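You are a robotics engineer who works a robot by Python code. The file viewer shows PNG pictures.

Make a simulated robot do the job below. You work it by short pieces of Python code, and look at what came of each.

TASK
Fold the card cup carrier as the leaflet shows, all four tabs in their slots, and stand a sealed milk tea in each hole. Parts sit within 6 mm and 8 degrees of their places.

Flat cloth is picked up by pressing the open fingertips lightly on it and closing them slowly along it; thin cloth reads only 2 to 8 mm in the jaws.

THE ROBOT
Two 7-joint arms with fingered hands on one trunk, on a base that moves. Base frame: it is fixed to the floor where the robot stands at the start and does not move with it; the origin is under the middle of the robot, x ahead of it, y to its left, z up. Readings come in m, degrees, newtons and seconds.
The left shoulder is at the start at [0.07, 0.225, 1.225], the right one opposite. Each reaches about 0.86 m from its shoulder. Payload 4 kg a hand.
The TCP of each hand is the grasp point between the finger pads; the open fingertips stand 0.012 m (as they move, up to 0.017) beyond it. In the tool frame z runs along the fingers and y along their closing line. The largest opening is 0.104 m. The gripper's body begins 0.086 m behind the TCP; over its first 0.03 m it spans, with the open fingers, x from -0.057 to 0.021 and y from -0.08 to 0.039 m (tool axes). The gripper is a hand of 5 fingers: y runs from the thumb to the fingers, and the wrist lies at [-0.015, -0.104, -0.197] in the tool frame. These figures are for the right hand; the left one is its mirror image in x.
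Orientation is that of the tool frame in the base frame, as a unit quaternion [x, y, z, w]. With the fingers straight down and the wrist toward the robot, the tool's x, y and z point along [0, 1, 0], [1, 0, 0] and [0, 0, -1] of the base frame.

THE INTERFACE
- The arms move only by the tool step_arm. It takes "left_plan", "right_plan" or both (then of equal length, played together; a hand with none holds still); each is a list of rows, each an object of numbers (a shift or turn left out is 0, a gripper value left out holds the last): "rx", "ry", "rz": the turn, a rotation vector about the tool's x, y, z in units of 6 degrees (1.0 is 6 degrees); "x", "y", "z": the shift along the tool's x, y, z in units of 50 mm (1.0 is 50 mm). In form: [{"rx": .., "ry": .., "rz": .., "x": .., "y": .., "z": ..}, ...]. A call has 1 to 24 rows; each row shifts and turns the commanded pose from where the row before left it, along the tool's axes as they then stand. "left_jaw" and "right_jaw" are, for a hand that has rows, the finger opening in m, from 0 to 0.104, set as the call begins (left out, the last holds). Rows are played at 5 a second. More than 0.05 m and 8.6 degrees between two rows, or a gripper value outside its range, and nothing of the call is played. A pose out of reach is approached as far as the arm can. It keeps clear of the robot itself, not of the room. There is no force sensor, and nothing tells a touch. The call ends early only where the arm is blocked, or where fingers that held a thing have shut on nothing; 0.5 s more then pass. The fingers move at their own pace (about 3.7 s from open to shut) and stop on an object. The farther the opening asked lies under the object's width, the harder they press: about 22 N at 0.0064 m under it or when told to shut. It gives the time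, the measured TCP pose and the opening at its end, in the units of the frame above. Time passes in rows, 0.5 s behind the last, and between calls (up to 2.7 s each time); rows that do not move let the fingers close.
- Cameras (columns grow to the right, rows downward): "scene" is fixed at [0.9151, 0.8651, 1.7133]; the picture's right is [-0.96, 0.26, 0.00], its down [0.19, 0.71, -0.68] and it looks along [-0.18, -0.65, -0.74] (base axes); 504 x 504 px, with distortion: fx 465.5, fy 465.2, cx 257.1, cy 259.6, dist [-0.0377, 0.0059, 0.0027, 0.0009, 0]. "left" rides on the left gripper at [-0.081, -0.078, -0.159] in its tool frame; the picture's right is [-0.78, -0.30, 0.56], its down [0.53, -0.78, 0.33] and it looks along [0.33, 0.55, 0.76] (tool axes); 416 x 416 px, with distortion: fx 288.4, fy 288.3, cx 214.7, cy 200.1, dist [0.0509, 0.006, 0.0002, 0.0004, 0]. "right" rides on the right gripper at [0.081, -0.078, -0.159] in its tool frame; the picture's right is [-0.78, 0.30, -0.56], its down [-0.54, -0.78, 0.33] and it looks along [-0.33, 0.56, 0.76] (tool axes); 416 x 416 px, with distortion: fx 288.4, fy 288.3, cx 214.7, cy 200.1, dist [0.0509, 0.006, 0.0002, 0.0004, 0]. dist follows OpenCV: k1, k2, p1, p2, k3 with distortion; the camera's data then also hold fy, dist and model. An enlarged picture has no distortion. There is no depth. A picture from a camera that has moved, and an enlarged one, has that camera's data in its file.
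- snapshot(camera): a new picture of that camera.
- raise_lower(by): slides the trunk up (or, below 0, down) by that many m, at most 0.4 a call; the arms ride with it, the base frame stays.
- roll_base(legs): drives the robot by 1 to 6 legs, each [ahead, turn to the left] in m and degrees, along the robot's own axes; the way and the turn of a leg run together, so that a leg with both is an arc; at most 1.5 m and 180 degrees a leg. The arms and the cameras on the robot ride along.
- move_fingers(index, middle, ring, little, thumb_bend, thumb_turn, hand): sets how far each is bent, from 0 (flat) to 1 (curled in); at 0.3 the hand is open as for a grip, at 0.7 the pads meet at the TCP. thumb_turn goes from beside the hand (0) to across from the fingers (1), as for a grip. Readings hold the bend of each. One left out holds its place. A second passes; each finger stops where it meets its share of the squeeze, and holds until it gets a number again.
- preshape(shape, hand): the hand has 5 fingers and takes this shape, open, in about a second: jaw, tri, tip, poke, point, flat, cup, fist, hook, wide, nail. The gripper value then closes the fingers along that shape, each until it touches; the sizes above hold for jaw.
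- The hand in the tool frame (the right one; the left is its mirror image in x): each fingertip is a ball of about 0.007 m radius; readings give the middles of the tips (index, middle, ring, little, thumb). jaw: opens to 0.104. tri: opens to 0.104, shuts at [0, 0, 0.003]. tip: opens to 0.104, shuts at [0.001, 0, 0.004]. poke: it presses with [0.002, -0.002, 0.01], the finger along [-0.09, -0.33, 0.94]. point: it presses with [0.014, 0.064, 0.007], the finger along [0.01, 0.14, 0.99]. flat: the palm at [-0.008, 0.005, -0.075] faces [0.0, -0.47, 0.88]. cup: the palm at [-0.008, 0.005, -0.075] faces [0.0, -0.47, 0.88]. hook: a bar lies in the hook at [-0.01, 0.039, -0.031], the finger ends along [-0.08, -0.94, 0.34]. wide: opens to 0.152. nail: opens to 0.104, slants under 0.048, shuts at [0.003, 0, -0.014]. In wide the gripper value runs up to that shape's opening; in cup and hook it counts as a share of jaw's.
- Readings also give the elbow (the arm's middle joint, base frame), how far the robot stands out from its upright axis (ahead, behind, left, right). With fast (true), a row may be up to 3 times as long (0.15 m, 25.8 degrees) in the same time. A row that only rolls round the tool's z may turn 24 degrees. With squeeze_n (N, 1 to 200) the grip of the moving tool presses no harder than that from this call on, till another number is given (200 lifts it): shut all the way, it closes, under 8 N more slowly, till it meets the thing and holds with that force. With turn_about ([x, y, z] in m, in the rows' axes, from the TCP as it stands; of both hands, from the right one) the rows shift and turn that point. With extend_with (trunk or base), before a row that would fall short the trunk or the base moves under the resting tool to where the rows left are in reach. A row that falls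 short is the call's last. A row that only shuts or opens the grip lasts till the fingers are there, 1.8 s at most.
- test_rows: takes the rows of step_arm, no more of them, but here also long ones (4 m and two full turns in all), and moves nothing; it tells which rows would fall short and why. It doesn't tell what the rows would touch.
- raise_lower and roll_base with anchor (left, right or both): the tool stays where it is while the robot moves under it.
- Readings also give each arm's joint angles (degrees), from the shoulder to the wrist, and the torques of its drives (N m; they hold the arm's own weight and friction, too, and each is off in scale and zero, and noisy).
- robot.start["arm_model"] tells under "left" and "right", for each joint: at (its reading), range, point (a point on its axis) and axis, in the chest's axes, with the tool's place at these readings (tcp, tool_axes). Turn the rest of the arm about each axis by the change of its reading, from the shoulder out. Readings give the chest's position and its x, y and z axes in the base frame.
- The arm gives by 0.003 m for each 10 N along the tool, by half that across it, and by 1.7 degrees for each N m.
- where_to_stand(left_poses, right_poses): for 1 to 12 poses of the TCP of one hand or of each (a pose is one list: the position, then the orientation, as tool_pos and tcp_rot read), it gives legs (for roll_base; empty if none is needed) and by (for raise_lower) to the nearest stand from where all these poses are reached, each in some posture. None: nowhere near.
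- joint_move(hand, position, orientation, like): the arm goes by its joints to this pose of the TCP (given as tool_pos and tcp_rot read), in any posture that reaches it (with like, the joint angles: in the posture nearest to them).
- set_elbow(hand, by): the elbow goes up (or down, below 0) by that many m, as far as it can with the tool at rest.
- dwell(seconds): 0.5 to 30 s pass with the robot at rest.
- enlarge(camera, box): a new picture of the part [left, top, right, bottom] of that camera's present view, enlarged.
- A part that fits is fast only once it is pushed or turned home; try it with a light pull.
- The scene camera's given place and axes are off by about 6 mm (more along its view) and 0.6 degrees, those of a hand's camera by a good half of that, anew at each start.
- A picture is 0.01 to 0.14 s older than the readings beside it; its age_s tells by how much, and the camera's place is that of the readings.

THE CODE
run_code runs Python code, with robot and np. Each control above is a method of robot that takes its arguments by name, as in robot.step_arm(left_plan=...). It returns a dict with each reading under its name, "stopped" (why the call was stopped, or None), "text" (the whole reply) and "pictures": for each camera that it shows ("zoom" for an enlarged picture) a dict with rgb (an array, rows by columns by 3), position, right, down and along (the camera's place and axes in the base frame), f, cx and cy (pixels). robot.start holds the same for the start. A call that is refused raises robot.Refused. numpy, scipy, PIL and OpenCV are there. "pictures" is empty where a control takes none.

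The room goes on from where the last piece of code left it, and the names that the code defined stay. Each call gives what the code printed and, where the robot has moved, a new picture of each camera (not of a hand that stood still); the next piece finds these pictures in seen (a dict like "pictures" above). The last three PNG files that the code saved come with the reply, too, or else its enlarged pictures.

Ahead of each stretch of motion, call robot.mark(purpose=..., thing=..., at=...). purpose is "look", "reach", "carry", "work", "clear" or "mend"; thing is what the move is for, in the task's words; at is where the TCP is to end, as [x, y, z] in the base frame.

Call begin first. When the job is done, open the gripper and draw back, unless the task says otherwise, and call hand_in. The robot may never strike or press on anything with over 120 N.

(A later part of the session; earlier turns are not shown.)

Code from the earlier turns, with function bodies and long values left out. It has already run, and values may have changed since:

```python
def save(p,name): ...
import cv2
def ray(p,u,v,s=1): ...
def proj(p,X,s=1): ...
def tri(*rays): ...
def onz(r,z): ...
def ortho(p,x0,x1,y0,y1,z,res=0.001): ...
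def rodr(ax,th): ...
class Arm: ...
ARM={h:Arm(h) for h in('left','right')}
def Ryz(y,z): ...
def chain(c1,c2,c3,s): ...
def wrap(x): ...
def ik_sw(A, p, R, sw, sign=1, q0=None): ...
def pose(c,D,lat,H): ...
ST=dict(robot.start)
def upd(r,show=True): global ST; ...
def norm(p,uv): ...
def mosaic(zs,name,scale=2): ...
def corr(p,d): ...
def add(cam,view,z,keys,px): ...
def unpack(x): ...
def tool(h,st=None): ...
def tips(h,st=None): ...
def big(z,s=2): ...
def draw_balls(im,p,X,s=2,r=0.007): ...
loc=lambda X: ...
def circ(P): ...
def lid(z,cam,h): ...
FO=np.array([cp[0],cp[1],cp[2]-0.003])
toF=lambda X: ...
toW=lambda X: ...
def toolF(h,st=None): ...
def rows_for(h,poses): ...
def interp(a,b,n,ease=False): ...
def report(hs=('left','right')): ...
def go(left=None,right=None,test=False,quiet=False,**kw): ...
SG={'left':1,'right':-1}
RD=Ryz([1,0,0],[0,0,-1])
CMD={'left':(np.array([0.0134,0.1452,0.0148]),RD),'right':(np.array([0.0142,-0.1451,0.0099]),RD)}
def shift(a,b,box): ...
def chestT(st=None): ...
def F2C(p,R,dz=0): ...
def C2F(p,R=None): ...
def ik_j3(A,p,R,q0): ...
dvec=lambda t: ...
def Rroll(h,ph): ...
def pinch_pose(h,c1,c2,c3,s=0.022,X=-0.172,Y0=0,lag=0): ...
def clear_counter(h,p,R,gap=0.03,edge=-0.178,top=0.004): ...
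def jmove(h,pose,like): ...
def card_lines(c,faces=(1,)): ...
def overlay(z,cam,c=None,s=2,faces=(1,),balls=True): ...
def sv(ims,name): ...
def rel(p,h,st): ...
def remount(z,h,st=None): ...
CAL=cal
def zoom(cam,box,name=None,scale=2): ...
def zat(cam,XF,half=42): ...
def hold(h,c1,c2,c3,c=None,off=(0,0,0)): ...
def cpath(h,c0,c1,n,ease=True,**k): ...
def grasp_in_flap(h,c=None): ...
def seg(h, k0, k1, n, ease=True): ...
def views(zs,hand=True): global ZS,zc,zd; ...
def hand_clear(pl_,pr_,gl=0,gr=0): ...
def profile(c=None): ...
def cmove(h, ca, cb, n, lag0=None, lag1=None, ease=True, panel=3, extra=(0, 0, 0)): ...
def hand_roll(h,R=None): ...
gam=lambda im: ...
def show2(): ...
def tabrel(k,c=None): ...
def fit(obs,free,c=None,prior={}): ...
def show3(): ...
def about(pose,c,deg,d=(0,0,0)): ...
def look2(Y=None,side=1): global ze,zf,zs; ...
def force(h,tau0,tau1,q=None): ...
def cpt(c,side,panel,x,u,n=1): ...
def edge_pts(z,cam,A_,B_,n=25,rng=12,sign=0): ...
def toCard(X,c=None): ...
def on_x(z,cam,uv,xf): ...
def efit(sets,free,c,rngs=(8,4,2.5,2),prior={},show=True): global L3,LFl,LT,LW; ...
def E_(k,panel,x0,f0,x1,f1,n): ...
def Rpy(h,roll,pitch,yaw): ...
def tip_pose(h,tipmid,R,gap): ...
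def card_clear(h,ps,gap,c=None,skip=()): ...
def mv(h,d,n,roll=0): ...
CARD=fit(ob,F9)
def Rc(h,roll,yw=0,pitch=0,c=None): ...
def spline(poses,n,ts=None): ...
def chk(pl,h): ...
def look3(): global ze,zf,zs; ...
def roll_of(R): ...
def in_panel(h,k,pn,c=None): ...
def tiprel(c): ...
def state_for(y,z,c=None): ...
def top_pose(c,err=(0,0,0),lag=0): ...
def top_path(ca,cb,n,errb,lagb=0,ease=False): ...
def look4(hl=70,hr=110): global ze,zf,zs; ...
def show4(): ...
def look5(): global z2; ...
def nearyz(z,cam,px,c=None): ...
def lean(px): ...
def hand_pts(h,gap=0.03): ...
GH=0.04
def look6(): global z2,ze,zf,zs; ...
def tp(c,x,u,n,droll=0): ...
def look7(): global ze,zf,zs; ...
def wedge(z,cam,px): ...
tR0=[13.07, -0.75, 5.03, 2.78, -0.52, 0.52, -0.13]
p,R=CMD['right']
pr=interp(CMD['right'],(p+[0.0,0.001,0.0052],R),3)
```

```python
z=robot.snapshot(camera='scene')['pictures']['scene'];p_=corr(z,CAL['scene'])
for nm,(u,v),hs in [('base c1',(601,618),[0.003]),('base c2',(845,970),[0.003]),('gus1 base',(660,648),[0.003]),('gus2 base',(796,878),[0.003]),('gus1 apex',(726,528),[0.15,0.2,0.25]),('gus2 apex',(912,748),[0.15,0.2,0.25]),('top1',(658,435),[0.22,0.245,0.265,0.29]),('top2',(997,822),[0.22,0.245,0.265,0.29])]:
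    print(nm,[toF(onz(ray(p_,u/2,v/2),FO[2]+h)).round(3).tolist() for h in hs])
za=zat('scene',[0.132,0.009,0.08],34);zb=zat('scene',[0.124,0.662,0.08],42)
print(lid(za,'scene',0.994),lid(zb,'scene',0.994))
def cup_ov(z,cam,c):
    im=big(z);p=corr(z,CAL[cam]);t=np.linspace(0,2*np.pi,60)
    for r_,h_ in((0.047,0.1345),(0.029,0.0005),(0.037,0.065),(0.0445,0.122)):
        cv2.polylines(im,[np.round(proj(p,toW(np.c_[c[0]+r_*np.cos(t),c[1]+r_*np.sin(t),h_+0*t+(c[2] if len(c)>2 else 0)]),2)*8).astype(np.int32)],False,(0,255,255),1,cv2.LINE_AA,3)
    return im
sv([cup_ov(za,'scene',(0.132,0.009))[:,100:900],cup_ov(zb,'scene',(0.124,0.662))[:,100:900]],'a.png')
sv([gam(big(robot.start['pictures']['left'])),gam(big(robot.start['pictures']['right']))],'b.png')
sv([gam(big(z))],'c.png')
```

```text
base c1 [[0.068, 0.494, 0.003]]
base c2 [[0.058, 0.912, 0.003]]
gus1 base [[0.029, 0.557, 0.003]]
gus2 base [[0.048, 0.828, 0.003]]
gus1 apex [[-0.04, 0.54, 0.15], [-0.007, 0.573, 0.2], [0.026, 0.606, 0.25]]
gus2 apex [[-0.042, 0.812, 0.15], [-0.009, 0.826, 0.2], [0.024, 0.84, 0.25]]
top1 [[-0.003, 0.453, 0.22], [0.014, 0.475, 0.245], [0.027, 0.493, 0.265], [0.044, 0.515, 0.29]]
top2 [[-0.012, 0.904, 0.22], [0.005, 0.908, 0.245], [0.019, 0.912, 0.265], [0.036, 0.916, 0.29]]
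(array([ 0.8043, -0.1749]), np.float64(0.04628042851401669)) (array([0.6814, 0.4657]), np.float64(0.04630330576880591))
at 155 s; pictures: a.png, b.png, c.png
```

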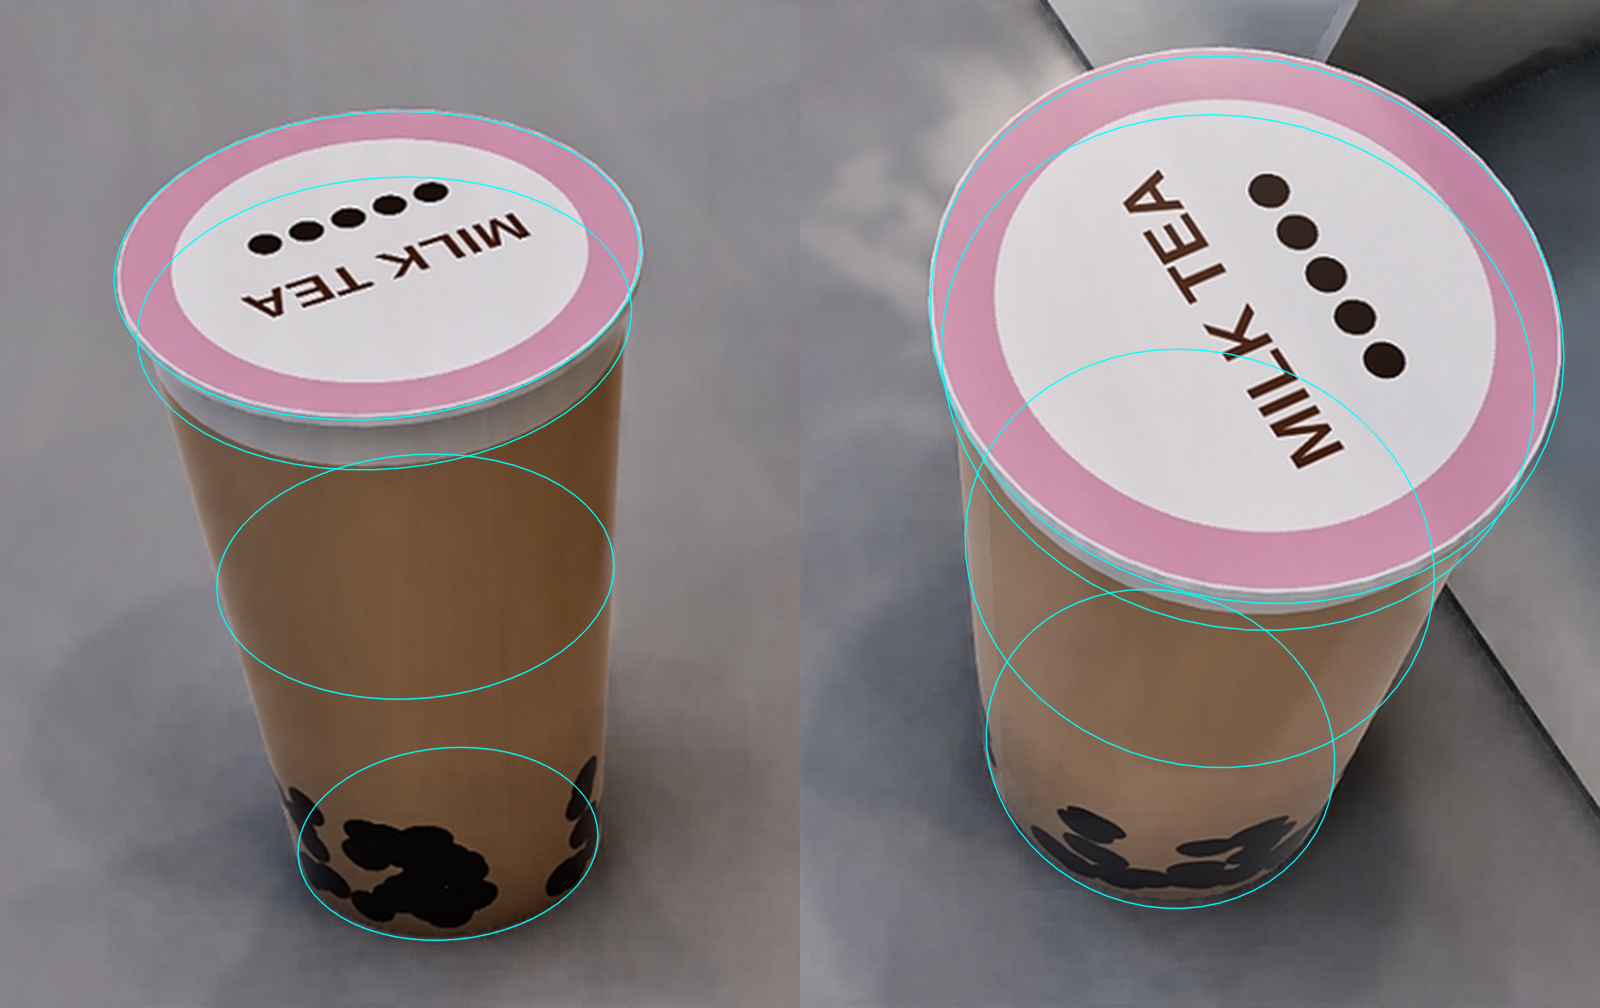

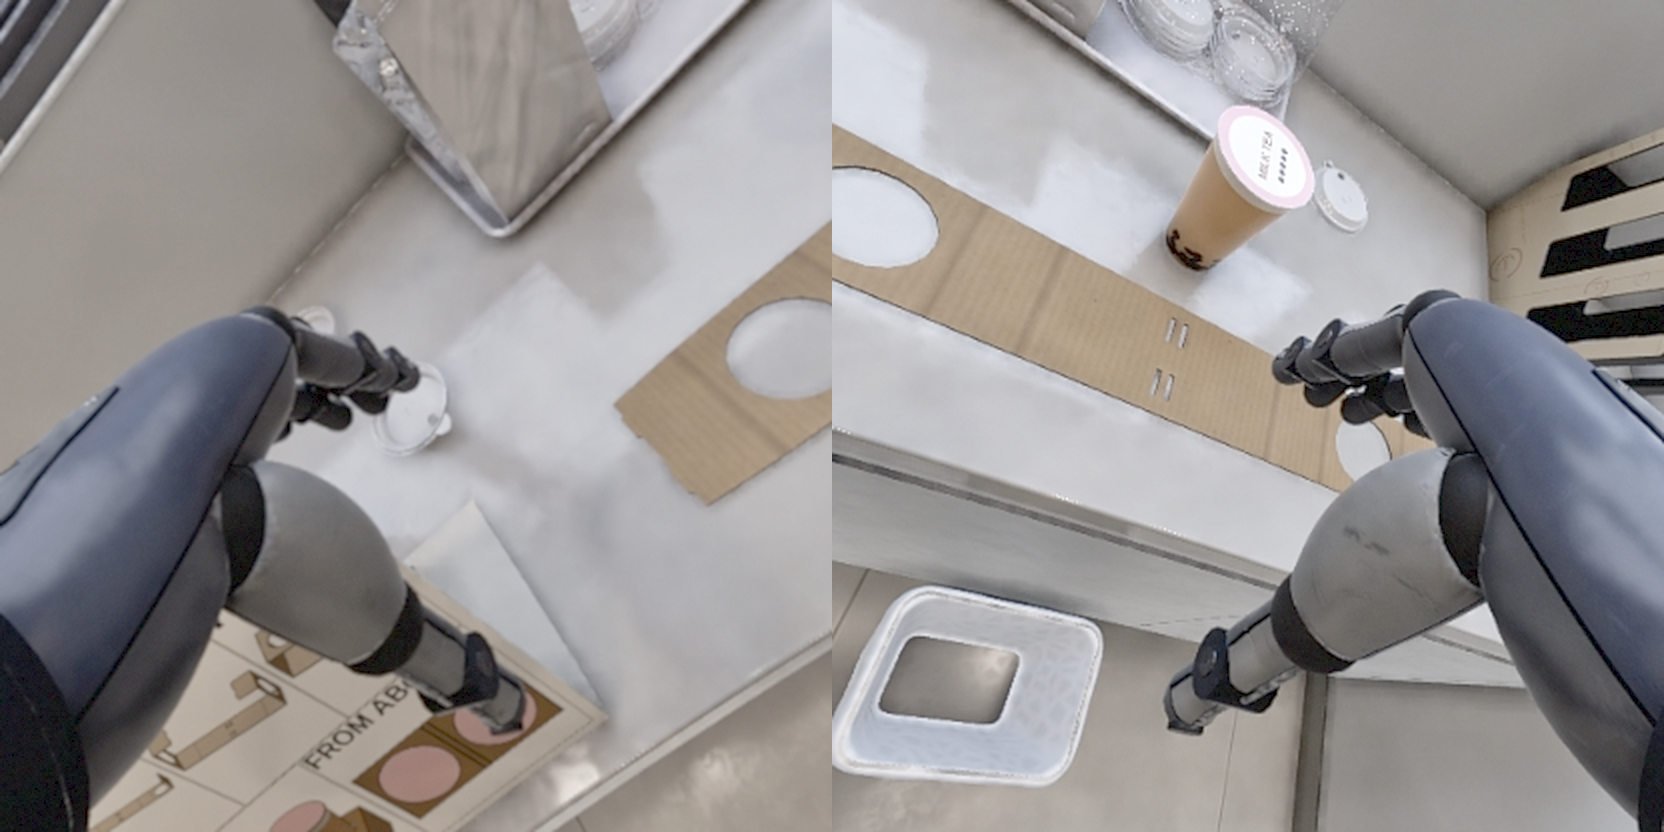

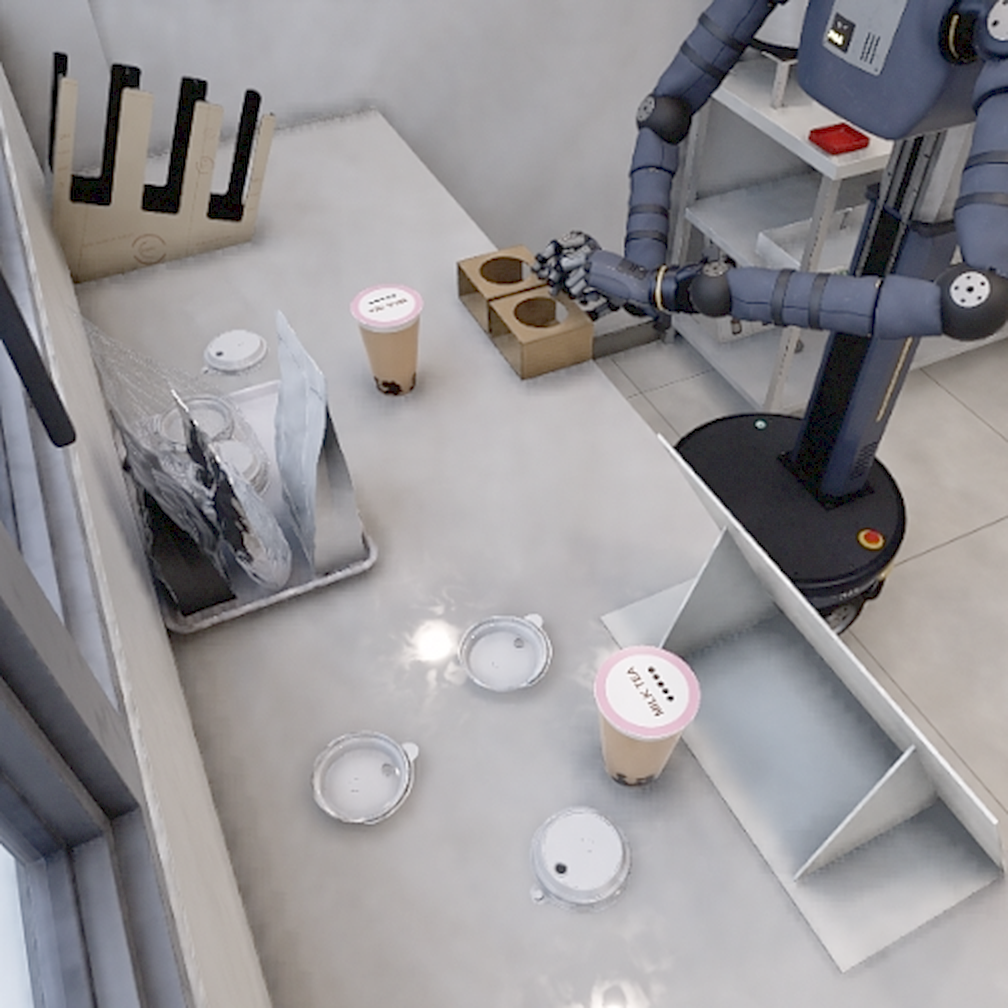

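```python
CUP1=toF(np.array([0.8043,-0.1749,0.86]))[:2];CUP2=toF(np.array([0.6814,0.4657,0.86]))[:2];print(CUP1,CUP2)
s_=np.linspace(0,1,31);LP=np.array([[-0.12+0.145*a-0.008*b+0.003,0.493+0.419*b,0.267*a] for a in s_ for b in np.linspace(0,1,43)]+[[0.05-0.058*a,y,0.2*a] for a in s_ for y in(0.573,0.828)])
from scipy.spatial import cKDTree
LT_=cKDTree(LP)
def jaw_pts(h,gap=0.104):
    P=hand_pts(h,gap).copy();g=gap/2+0.008;m=-1 if h=='left' else 1
    P[3:7,1]=[g+0.002,g+0.002,g-0.006,g-0.006];P[7]=[-0.028*m,g,-0.003,0.01];P[8]=[-0.043*m,g-0.003,-0.02,0.01];P[9]=[-0.035*m,g-0.012,-0.04,0.012];P[10,1]=-g;P[11,1]=-g+0.006;return P
def leaf_clear(h,ps):
    H=jaw_pts(h);return (LT_.query(ps[0]+H[:,:3]@ps[1].T)[0]-H[:,3]).min()
def Rg(h,yaw,gam_=0,tilt=0): return rodr([0,0,1],np.radians(yaw))@rodr([0,1,0],np.radians(tilt))@rodr([1,0,0],np.radians(gam_))@RD
for yaw in(0,20,40,55,70,90):
    print(yaw,[[round(leaf_clear(h,(np.r_[CUP2,0.116],Rg(h,yaw,g,t)))*1000) for g,t in((0,0),(0,8),(15,0),(15,8),(30,0),(-15,0))] for h in('left','right')])
def armF(h,ps,B,sw,sign=-1):
    Rb=rodr([0,0,1],np.radians(B[2]));c=np.array([B[0],B[1],B[3]-FO[2]]);q=ik_sw(ARM[h],Rb.T@(ps[0]-c),Rb.T@ps[1],sw,sign)
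    if q is None: return None
    x,R,P,_=ARM[h].fk(q)
    if np.linalg.norm(c+Rb@x-ps[0])>0.004: return None
    P=c+P@Rb.T;mg=np.minimum(q-ARM[h].rg[:,0],ARM[h].rg[:,1]-q)
    return q,mg.min(),(LT_.query(np.linspace(P[3],P[5],12))[0]-0.042).min(),P
def best(h,ps,B):
    o=[]
    for sign in(-1,1):
        for sw in(15,30,45,60,75,90):
            r=armF(h,ps,B,sw,sign)
            if r is not None and r[1]>3: o.append((round(r[1]),sign,sw,round(r[2]*1000)))
    return sorted(o,reverse=True)[:1]
HL=np.array([-0.03,0.075]);HR=np.array([-0.03,-0.045])
for B in[(-0.60,0.32,-10,1.42),(-0.55,0.34,-10,1.42),(-0.55,0.34,-25,1.42),(-0.50,0.38,-15,1.42),(-0.50,0.38,-15,1.35),(-0.55,0.34,-20,1.35),(-0.55,0.34,-20,1.29)]:
    print(B,'c2',[best('left',(np.r_[CUP2,0.116],Rg('left',y)),B) for y in(55,70)],'HL',[best('left',(np.r_[HL,0.12],Rg('left',y)),B) for y in(0,-30)],'c1',[best('right',(np.r_[CUP1,0.116],Rg('right',y)),B) for y in(0,)],'HR',[best('right',(np.r_[HR,0.12],Rg('right',y)),B) for y in(0,)])
```

```text
[0.1313 0.0082] [0.1233 0.6605]
0 [[-19, 6, -21, 4, -28, -24], [-19, 5, -26, -3, -40, -20]]
20 [[-19, 4, -10, 13, -16, -34], [-14, 4, -14, 12, -17, -23]]
40 [[-12, 9, 4, 29, 21, -34], [-9, -4, 5, 24, 28, -20]]
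55 [[-3, 16, 24, 45, 55, -34], [-9, -5, 10, 27, 43, -12]]
70 [[11, 26, 50, 61, 79, -26], [-13, -4, 20, 32, 60, -8]]
90 [[39, 40, 77, 77, 96, -8], [-7, 1, 40, 45, 86, -13]]
(-0.6, 0.32, -10, 1.42) c2 [[(47, -1, 90, 11)], [(36, -1, 90, 19)]] HL [[(5, 1, 75, 295)], [(15, 1, 75, 248)]] c1 [[]] HR [[(65, -1, 75, 535)]]
(-0.55, 0.34, -10, 1.42) c2 [[(42, -1, 90, 10)], [(35, -1, 90, 20)]] HL [[(4, 1, 75, 252)], [(14, 1, 75, 210)]] c1 [[(40, -1, 90, 460)]] HR [[(55, -1, 90, 536)]]
(-0.55, 0.34, -25, 1.42) c2 [[(40, -1, 90, 10)], [(33, -1, 90, 20)]] HL [[(26, -1, 75, 189)], [(35, -1, 75, 156)]] c1 [[]] HR [[(55, -1, 90, 536)]]
(-0.5, 0.38, -15, 1.42) c2 [[(34, -1, 90, 10)], [(27, -1, 90, 22)]] HL [[(4, -1, 60, 207)], [(14, -1, 75, 165)]] c1 [[(49, -1, 90, 460)]] HR [[(53, -1, 90, 536)]]
(-0.5, 0.38, -15, 1.35) c2 [[(27, -1, 90, 10)], [(20, 1, 90, 19)]] HL [[(7, 1, 75, 166)], [(17, -1, 75, 122)]] c1 [[(54, -1, 90, 460)]] HR [[(45, -1, 90, 536)]]
(-0.55, 0.34, -20, 1.35) c2 [[(34, -1, 90, 10)], [(26, 1, 90, 17)]] HL [[(22, -1, 75, 167)], [(31, -1, 75, 133)]] c1 [[(30, -1, 90, 460)]] HR [[(56, -1, 90, 536)]]
(-0.55, 0.34, -20, 1.29) c2 [[(29, -1, 90, 9)], [(21, 1, 90, 15)]] HL [[(22, 1, 90, 157)], [(32, -1, 90, 124)]] c1 [[(35, -1, 90, 460)]] HR [[(51, -1, 90, 535)]]
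at 155 s; pictures: none, as the robot has not moved
```

```python
def best(h,ps,B,signs=(-1,)):
    o=[]
    for sign in signs:
        for sw in(30,45,60,75,90):
            r=armF(h,ps,B,sw,sign)
            if r is not None and r[1]>3: o.append((round(r[1]),sw,round(r[2]*1000),round(r[0][3])))
    return sorted(o,reverse=True)[:1]
HL=np.array([-0.03,0.06]);HR=np.array([-0.03,-0.06])
for B in[(-0.54,0.35,45,1.42),(-0.54,0.35,45,1.29),(-0.57,0.31,50,1.29),(-0.57,0.31,50,1.36),(-0.60,0.31,55,1.29),(-0.60,0.31,65,1.29),(-0.63,0.326,77,1.29),(-0.55,0.30,35,1.29)]:
    print(B,'c2',[best('right',(np.r_[CUP2,0.12],Rg('right',y,g)),B) for y,g in((90,15),(75,20),(60,25))],'\n    HL',[best('right',(np.r_[HL,z],Rg('right',y)),B) for y,z in((0,0.12),(0,0.21))],'c1',[best('right',(np.r_[CUP1,z],Rg('right',y)),B) for y,z in((0,0.12),(0,0.21))],'HR',[best('right',(np.r_[HR,z],Rg('right',y,20)),B) for y,z in((0,0.12),(0,0.21),(0,0.28))])
```

```text
(-0.54, 0.35, 45, 1.42) c2 [[], [], [(33, 90, 57, 35)]] 
    HL [[(25, 45, 436, 117)], [(16, 45, 455, 128)]] c1 [[(49, 30, 439, 85)], [(38, 30, 456, 95)]] HR [[(34, 30, 500, 84)], [(25, 45, 578, 95)], [(21, 45, 600, 100)]]
(-0.54, 0.35, 45, 1.29) c2 [[(34, 90, 59, 36)], [(45, 75, 56, 47)], [(56, 75, 54, 58)]] 
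    HL [[(12, 60, 436, 132)], [(8, 60, 455, 136)]] c1 [[(34, 45, 460, 98)], [(30, 45, 476, 102)]] HR [[(23, 45, 553, 98)], [(17, 45, 584, 103)], [(10, 45, 608, 103)]]
(-0.57, 0.31, 50, 1.29) c2 [[], [(26, 90, 48, 28)], [(43, 90, 51, 45)]] 
    HL [[(13, 60, 436, 131)], [(9, 45, 455, 135)]] c1 [[(34, 45, 460, 97)], [(29, 45, 477, 100)]] HR [[(23, 45, 575, 100)], [(17, 45, 605, 105)], [(11, 30, 579, 105)]]
(-0.57, 0.31, 50, 1.36) c2 [[], [], [(30, 90, 49, 32)]] 
    HL [[(20, 45, 436, 124)], [(11, 60, 455, 133)]] c1 [[(43, 30, 451, 91)], [(33, 45, 476, 98)]] HR [[(30, 30, 519, 94)], [(22, 45, 600, 102)], [(17, 45, 622, 105)]]
(-0.6, 0.31, 55, 1.29) c2 [[], [], [(37, 90, 43, 39)]] 
    HL [[(19, 30, 436, 125)], [(15, 45, 455, 129)]] c1 [[(35, 30, 448, 89)], [(26, 45, 475, 92)]] HR [[(25, 30, 519, 93)], [(17, 30, 548, 98)], [(12, 30, 572, 98)]]
(-0.6, 0.31, 65, 1.29) c2 [[(23, 90, 43, 25)], [(38, 90, 49, 40)], [(50, 75, 42, 52)]] 
    HL [[(23, 30, 435, 121)], [(17, 45, 455, 125)]] c1 [[(35, 30, 430, 85)], [(26, 30, 449, 89)]] HR [[(24, 30, 495, 86)], [(16, 30, 523, 90)], [(12, 30, 546, 90)]]
(-0.63, 0.326, 77, 1.29) c2 [[(23, 90, 34, 25)], [(37, 90, 37, 39)], [(49, 75, 29, 51)]] 
    HL [[(28, 30, 422, 107)], [(17, 30, 447, 111)]] c1 [[(23, 30, 396, 66)], [(16, 30, 414, 69)]] HR [[(17, 30, 472, 63)], [(10, 30, 496, 68)], [(3, 30, 514, 69)]]
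(-0.55, 0.3, 35, 1.29) c2 [[], [], []] 
    HL [[(8, 75, 436, 136)], [(4, 60, 455, 140)]] c1 [[(40, 60, 460, 101)], [(37, 60, 477, 105)]] HR [[(29, 45, 608, 111)], [(25, 45, 624, 115)], [(20, 45, 641, 115)]]
at 155 s; pictures: none, as the robot has not moved
```

```python
for nm,(u,v),h in [('counter end',(375,108),0),('rack',(255,235),0),('rack2',(75,280),0),('tray',(375,560),0.01),('tray2',(325,380),0.01),('bag top',(280,312),0.2),('floor',(1000,400),-0.8595),('floor',(1000,800),-0.8595),('cart top',(697,75),-0.0),('cart top',(832,175),-0.0)]: print(nm,toF(onz(ray(p_,u/2,v/2),FO[2]+h)).round(3))
p0,R0=CMD['left'];LEND=(np.array([-0.29,0.17,0.25]),Rc('left',184,-25,40))
pl=spline([CMD['left'],(p0+[-0.003,0.001,0.016],R0),(p0+[-0.035,0.04,0.07],R0),(LEND[0]+[0.012,-0.012,-0.012],LEND[1]),LEND],12,[0,2,5,10.5,12])
ca=dict(CARD);cb={**ca,'X':-0.034,'Y':-0.005,'yaw':0.9}
p0,R0=CMD['right'];d=np.array([cb['X']-ca['X'],cb['Y']-ca['Y'],0])
pr=[(p0-[0,0,0.0004*i],R0) for i in(1,2,3,3,3)];pr+=interp(pr[-1],(pr[-1][0]+d,R0),7,True)
chk(pl,'left');chk(pr,'right');print([hand_clear(a,b,GH,0)[0] for a,b in zip(pl,pr)],[card_clear('left',a,GH)[0][0] for a in pl],card_clear('right',pr[-1],0.016,cb,skip=(0,1,2)))
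go(left=pl,right=pr,test=True)
```

```text
counter end [-0.142 -0.853  0.   ]
rack [ 0.212 -0.471  0.   ]
rack2 [ 0.513 -0.467  0.   ]
tray [0.27  0.312 0.01 ]
tray2 [ 0.223 -0.03   0.01 ]
bag top [0.277 0.059 0.2  ]
floor [-1.681 -0.207 -0.86 ]
floor [-0.786  0.695 -0.86 ]
cart top [-0.842 -0.708  0.   ]
cart top [-0.823 -0.217  0.   ]
left max step mm 0.0393 deg 6.3
right max step mm 0.0107 deg 0.0
[0.017, 0.02, 0.028, 0.046, 0.069, 0.096, 0.125, 0.16, 0.193, 0.215, 0.231, 0.241] [-0.003, 0.0067, 0.0137, 0.0279, 0.0495, 0.0754, 0.1089, 0.1451, 0.1793, 0.2071, 0.2256, 0.2378] ((0.0084, 'R3', 10), (0.0087, 12))
left hand would fall short: row 10, 11, 12 (row 10: joint 4 at its end (1 is at the shoulder); short by 0.004 m and 0.0 degrees; the last pose is in reach with the trunk moved by 0.05 m; with extend_with the robot looks for a place from which the rows are in reach)
left fingertips at the last pose, as now bent (base frame): [[0.377, -0.105, 1.126], [0.382, -0.088, 1.127], [0.322, -0.054, 1.14], [0.319, -0.042, 1.144], [0.345, -0.084, 1.085]]
right fingertips at the last pose, as now bent (base frame): [[0.609, -0.241, 0.93], [0.611, -0.26, 0.931], [0.546, -0.288, 0.922], [0.543, -0.301, 0.921], [0.608, -0.251, 0.918]]
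at 155 s; pictures: scene
```

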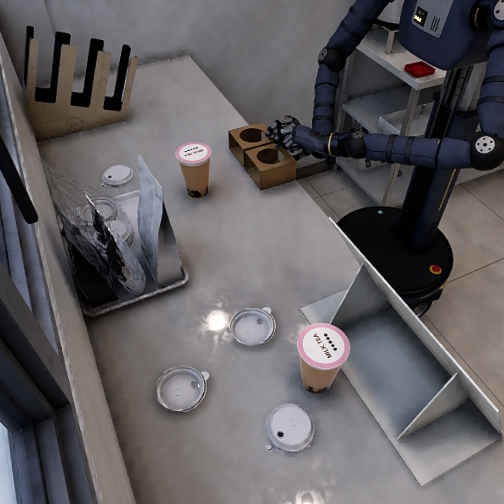

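```python
p0,R0=CMD['left'];LEND=(np.array([-0.205,0.16,0.17]),Rc('left',184,-35,42))
pl=spline([CMD['left'],(p0+[-0.003,0.001,0.016],R0),(p0+[-0.025,0.035,0.06],R0),(LEND[0]+[0.004,-0.012,-0.008],LEND[1]),LEND],12,[0,2,5,10.5,12])
r=go(left=pl,right=pr,test=True)
if 'every row is in reach' in r['text']:
    robot.mark(purpose='carry',thing='card cup carrier (back from the counter edge)',at=toW(pr[-1][0]).tolist())
    go(left=pl,right=pr);CARD.update(cb)
    zs=zat('scene',[CARD['X'],CARD['Y'],0.04],48);zf=zat('right',cpt(CARD,'R',0,-0.056,0.02,0)+np.array([0,0,0.03]),130)
    sv([overlay(zs,'scene',faces=(-1,),balls=False)[100:932,80:912],gam(overlay(zf,'right',balls=False))],'a.png')
```

```text
every row is in reach
left fingertips at the last pose, as now bent (base frame): [[0.46, -0.103, 1.045], [0.468, -0.087, 1.046], [0.415, -0.043, 1.061], [0.415, -0.031, 1.066], [0.431, -0.076, 1.006]]
right fingertips at the last pose, as now bent (base frame): [[0.609, -0.241, 0.93], [0.611, -0.26, 0.931], [0.546, -0.288, 0.922], [0.543, -0.301, 0.921], [0.608, -0.251, 0.918]]
left pos [-205.2  159.7  166.9] err [-0.2 -0.3 -3.1] rot err [0.1 0.1 0.1] gap 0.0416 bend [0.55, 0.55, 0.95, 0.96, 0.53, 1.0]
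   q [18.8, 66.0, -51.8, 122.7, 121.4, 15.7, -68.9] tau [7.78, 5.41, 6.64, 5.76, -0.2, 0.58, 0.04]
   tips [[-194.5, 139.3, 184.3], [-184.1, 152.7, 184.7], [-227.3, 205.4, 199.4], [-225.9, 217.5, 204.1], [-217.8, 170.4, 144.2]]
right pos [-77.9 -31.1  67.2] err [1.7 1.1 0.6] rot err [ 0.3  0.1 -0.1] gap 0.0001 bend [0.7, 0.71, 1.0, 1.0, 0.69, 1.0]
   q [34.8, 2.3, -82.7, 39.0, 82.9, 86.9, -35.4] tau [14.85, -2.12, 3.99, 1.76, -0.51, 0.87, -0.11]
   tips [[-73.4, -22.1, 71.4], [-75.0, -37.0, 72.7], [-144.3, -57.0, 63.2], [-148.5, -68.8, 61.6], [-75.5, -30.1, 58.7]]
chest z 1.2929 clock 158.5
at 159 s; pictures: scene, right, left, a.png
```

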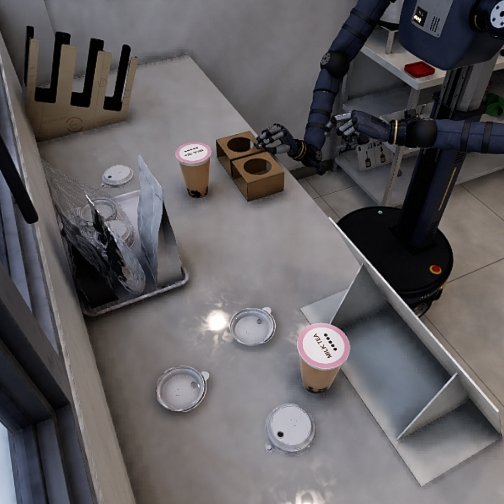

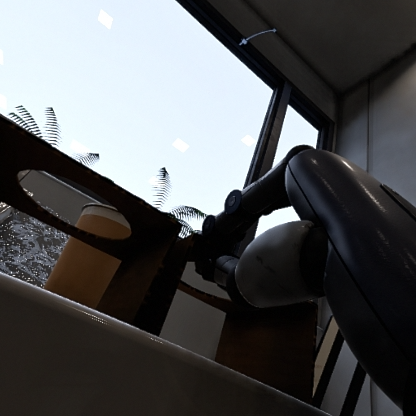

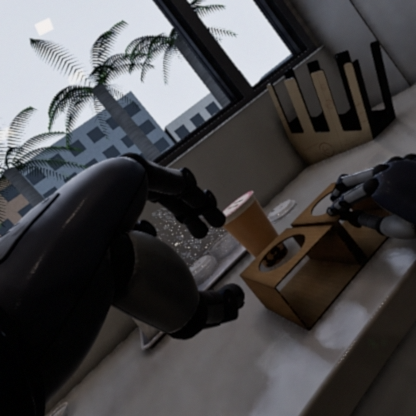

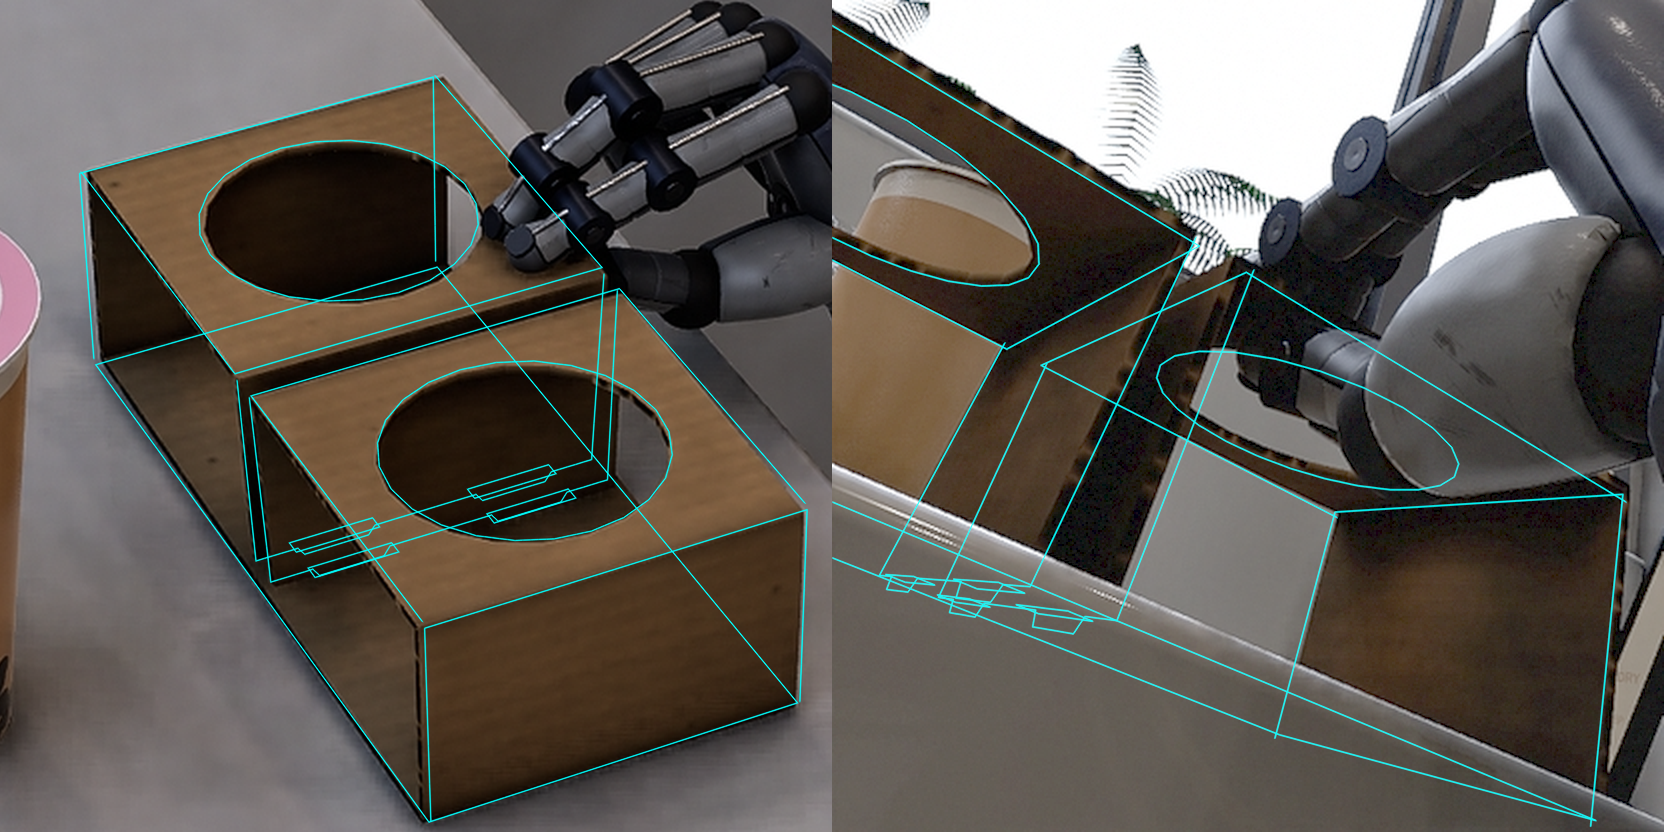

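```python
p0,R0=CMD['right']
REND=(np.array([-0.165,-0.14,0.17]),Rc('right',180,0,20))
pr=[CMD['right']]*2+spline([CMD['right'],(p0+[-0.03,0,0],R0),(p0+[-0.06,-0.02,0.02],R0),REND],9,[0,2,4,9]);chk(pr,'right')
print([card_clear('right',b,0.03)[0][0] for b in pr])
robot.mark(purpose='clear',thing='card cup carrier',at=toW(REND[0]).tolist())
go(right=pr,right_jaw=0.03)
BN=(-0.603,0.312,65,1.293)
bx,by,bh=ST['robot x, y, heading'];B0=np.r_[toF(np.array([bx,by,0.]))[:2],bh-10.16,1.293];print(B0)
def rebase(ps,Ba,Bb):
    Q=rodr([0,0,1],np.radians(Bb[2]-Ba[2]));return (np.r_[Bb[:2],0]+Q@(ps[0]-np.r_[Ba[:2],0]),Q@ps[1])
TRV=rebase((np.array([0.105,0.615,0.34]),Rg('right',78,18)),BN,B0);print(TRV[0])
for sw in(30,45,60,75):
    r=armF('right',TRV,B0,sw);print(sw,None if r is None else (r[0].round(),r[3][3].round(2)))
q1=armF('right',TRV,B0,60)[0];q0=np.array(ST['right_joint angles'])
for s in np.linspace(0,1,9):
    x,R,P,_=ARM['right'].fk(q0+(q1-q0)*s);print(C2F(x).round(3),C2F(P[3]).round(2),C2F(P[5]).round(2))
zs=zat('scene',[CARD['X'],CARD['Y'],0.04],42);ze=zat('left',[CARD['X']-0.04,CARD['Y'],0.03],70)
sv([overlay(zs,'scene',faces=(-1,),balls=False)[90:922,80:912],gam(big(ze))],'a.png')
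```

```text
right max step mm 0.03 deg 6.5
[0.0084, 0.0084, 0.0107, 0.017, 0.0287, 0.0393, 0.0486, 0.0605, 0.0744, 0.09, 0.1085]
left pos [-206.5  159.2  167.4] err [-1.5 -0.8 -2.6] rot err [0.1 0.1 0.1] gap 0.0416 bend [0.55, 0.55, 0.95, 0.96, 0.53, 1.0]
   q [18.7, 65.9, -51.8, 122.6, 121.3, 15.6, -68.8] tau [7.98, 5.97, 6.45, 6.11, -0.16, 0.74, 0.0]
   tips [[-195.8, 138.9, 184.8], [-185.4, 152.2, 185.2], [-228.6, 204.9, 199.9], [-227.2, 217.0, 204.6], [-219.1, 169.9, 144.7]]
right pos [-164.3 -139.2  167.2] err [ 0.7  0.8 -2.8] rot err [-0.  -0.  -0.3] gap 0.0301 bend [0.58, 0.59, 0.95, 0.96, 0.58, 1.0]
   q [29.6, 43.0, -77.3, 111.8, 106.9, 73.4, -72.0] tau [10.78, 2.8, 6.86, 3.14, -1.04, 0.5, -0.06]
   tips [[-153.0, -131.0, 186.7], [-153.2, -147.8, 187.0], [-218.7, -164.2, 179.6], [-224.6, -175.5, 181.1], [-170.1, -138.8, 144.5]]
chest z 1.293 clock 162.2
[-0.7018 -0.0009  0.24    1.293 ]
[-0.1259 -0.5121  0.34  ]
30 (array([ 62.,  54.,  -8.,  59.,  72., -99., -18.]), array([-0.45, -0.49,  0.36]))
45 (array([ 66.,  61., -24.,  59.,  85., -92., -16.]), array([-0.47, -0.51,  0.38]))
60 (array([ 75.,  67., -46.,  59.,  98., -84., -16.]), array([-0.49, -0.52,  0.41]))
75 (array([ 92.,  70., -75.,  59., 111., -77., -18.]), array([-0.5 , -0.53,  0.44]))
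[-0.166 -0.14   0.168] [-0.51 -0.43  0.21] [-0.39 -0.16  0.14]
[-0.109 -0.137  0.179] [-0.49 -0.45  0.24] [-0.32 -0.2   0.15]
[-0.061 -0.155  0.187] [-0.48 -0.46  0.26] [-0.26 -0.25  0.18]
[-0.024 -0.194  0.195] [-0.47 -0.47  0.29] [-0.22 -0.3   0.23]
[-0.002 -0.253  0.209] [-0.47 -0.48  0.32] [-0.18 -0.36  0.28]
[ 0.    -0.323  0.231] [-0.47 -0.49  0.34] [-0.16 -0.42  0.34]
[-0.021 -0.395  0.262] [-0.47 -0.5   0.37] [-0.16 -0.49  0.41]
[-0.066 -0.46   0.299] [-0.48 -0.51  0.39] [-0.18 -0.55  0.47]
[-0.131 -0.512  0.34 ] [-0.49 -0.52  0.41] [-0.22 -0.61  0.52]
at 162 s; pictures: scene, right, a.png
```

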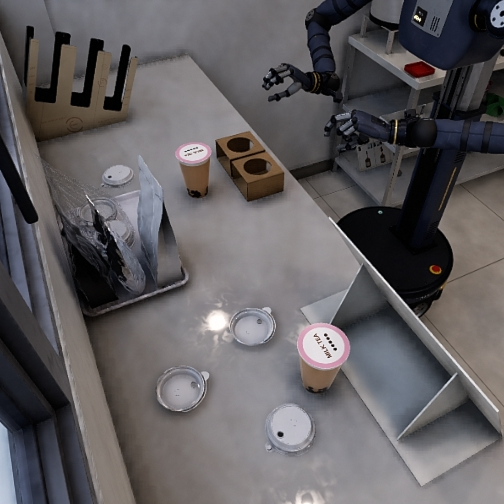

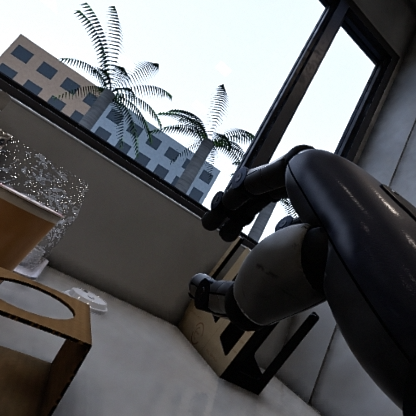

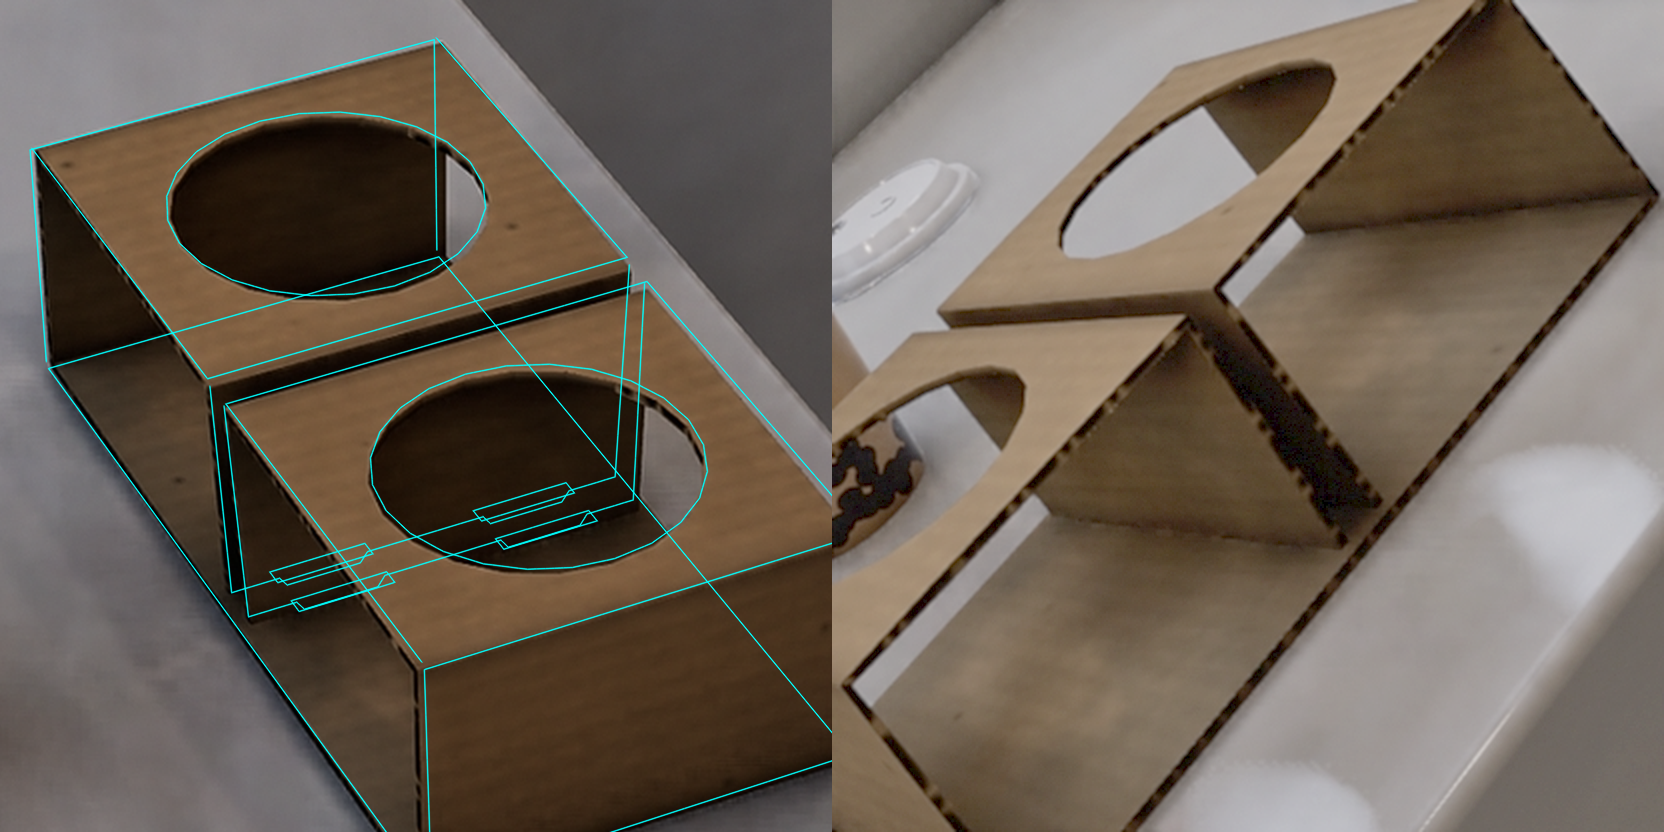

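```python
robot.mark(purpose='reach',thing='sealed milk tea behind the leaflet',at=toW(np.r_[CUP2,0.12]).tolist())
r=jmove('right',TRV,armF('right',TRV,B0,52)[0]);report(('right',))
if not r['stopped']:
    r=upd(robot.preshape(shape='wide',hand='right'),False);print(r['stopped'],ST['right_fingertips'],ST['right_finger_gap'],ST['stands out'])
th=np.radians(79);ph=np.radians(-14);L=0.328;Rr=L/ph
print('end',B0[0]+Rr*(np.sin(th+ph)-np.sin(th)),B0[1]-Rr*(np.cos(th+ph)-np.cos(th)))
```

```text
right pos [-126.  -512.   340.1] err [-0.1  0.2  0.1] rot err [ 0.2 -0.1 -0.1] gap 0.0301 bend [0.58, 0.59, 0.95, 0.96, 0.58, 1.0]
   q [69.2, 62.3, -31.4, 57.9, 89.1, -89.3, -16.8] tau [15.93, 4.35, 7.16, 1.55, 0.44, 0.57, -0.14]
   tips [[-106.4, -498.2, 338.9], [-102.5, -513.8, 334.0], [-123.7, -553.0, 385.3], [-121.6, -565.4, 387.7], [-148.9, -516.1, 338.0]]
chest z 1.2935 clock 166.5
None [[0.0064, 0.0831, -0.0139], [-0.0103, 0.0816, -0.0123], [-0.0284, 0.0769, -0.0135], [-0.0461, 0.0675, -0.0273], [-0.002, -0.0817, -0.013]] 0.1481 [0.677, 0.27, 0.596, 0.669]
end -0.6007165559922387 0.3102369544128312
at 167 s; pictures: scene, right
```

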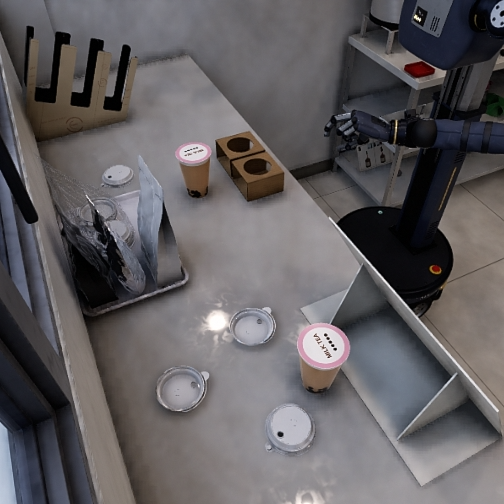

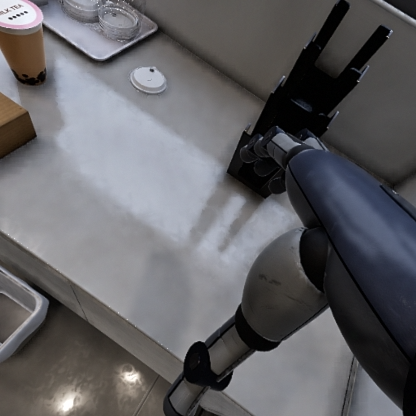

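```python
old={h:(CMD[h],toolF(h)) for h in SG}
r=upd(robot.roll_base(legs=[[0,78.8],[0.328,-14]]),False);print(r['stopped'],ST['robot x, y, heading'])
bx,by,bh=ST['robot x, y, heading'];B1=np.r_[toF(np.array([bx,by,0.]))[:2],bh-10.16,ST['chest position'][2]];print(B1)
for h in SG: CMD[h]=rebase(old[h][0],B0,B1)
report()
zf=zat('right',np.r_[CUP2,0.1],80);zb=zat('scene',np.r_[CUP2,0.08],42)
sv([gam(cup_ov(zf,'right',CUP2)),cup_ov(zb,'scene',CUP2)[:,100:900]],'a.png')
```

```text
None [0.0371, 0.0045, 73.8]
[-0.5922  0.3202 63.64    1.2938]
left pos [-515.9  832.3  168.7] err [-2.2 -4.1 -1.3] rot err [-0.1  0.1  0.4] gap 0.0416 bend [0.55, 0.55, 0.95, 0.96, 0.53, 1.0]
   q [18.3, 65.9, -51.6, 122.5, 120.7, 15.5, -68.4] tau [8.08, 5.65, 6.42, 6.02, -0.16, 0.71, 0.01]
   tips [[-492.9, 832.9, 186.1], [-500.3, 848.1, 186.5], [-566.7, 832.8, 201.2], [-576.9, 839.4, 206.0], [-531.1, 825.8, 146.0]]
right pos [122.  607.6 340.1] err [-0.8  1.3  0.1] rot err [0.  0.2 0.3] gap 0.1517 bend [0.14, 0.16, 0.13, 0.0, 0.0, 1.0]
   q [69.5, 62.0, -31.5, 57.5, 88.8, -89.6, -17.0] tau [15.49, 4.55, 7.76, 1.94, 0.65, 0.72, -0.11]
   tips [[139.7, 688.6, 356.0], [154.8, 684.8, 348.9], [171.7, 680.7, 348.0], [194.0, 671.4, 361.4], [108.2, 525.6, 354.7]]
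chest z 1.2938 clock 173.5
at 174 s; pictures: scene, right, left, a.png
```

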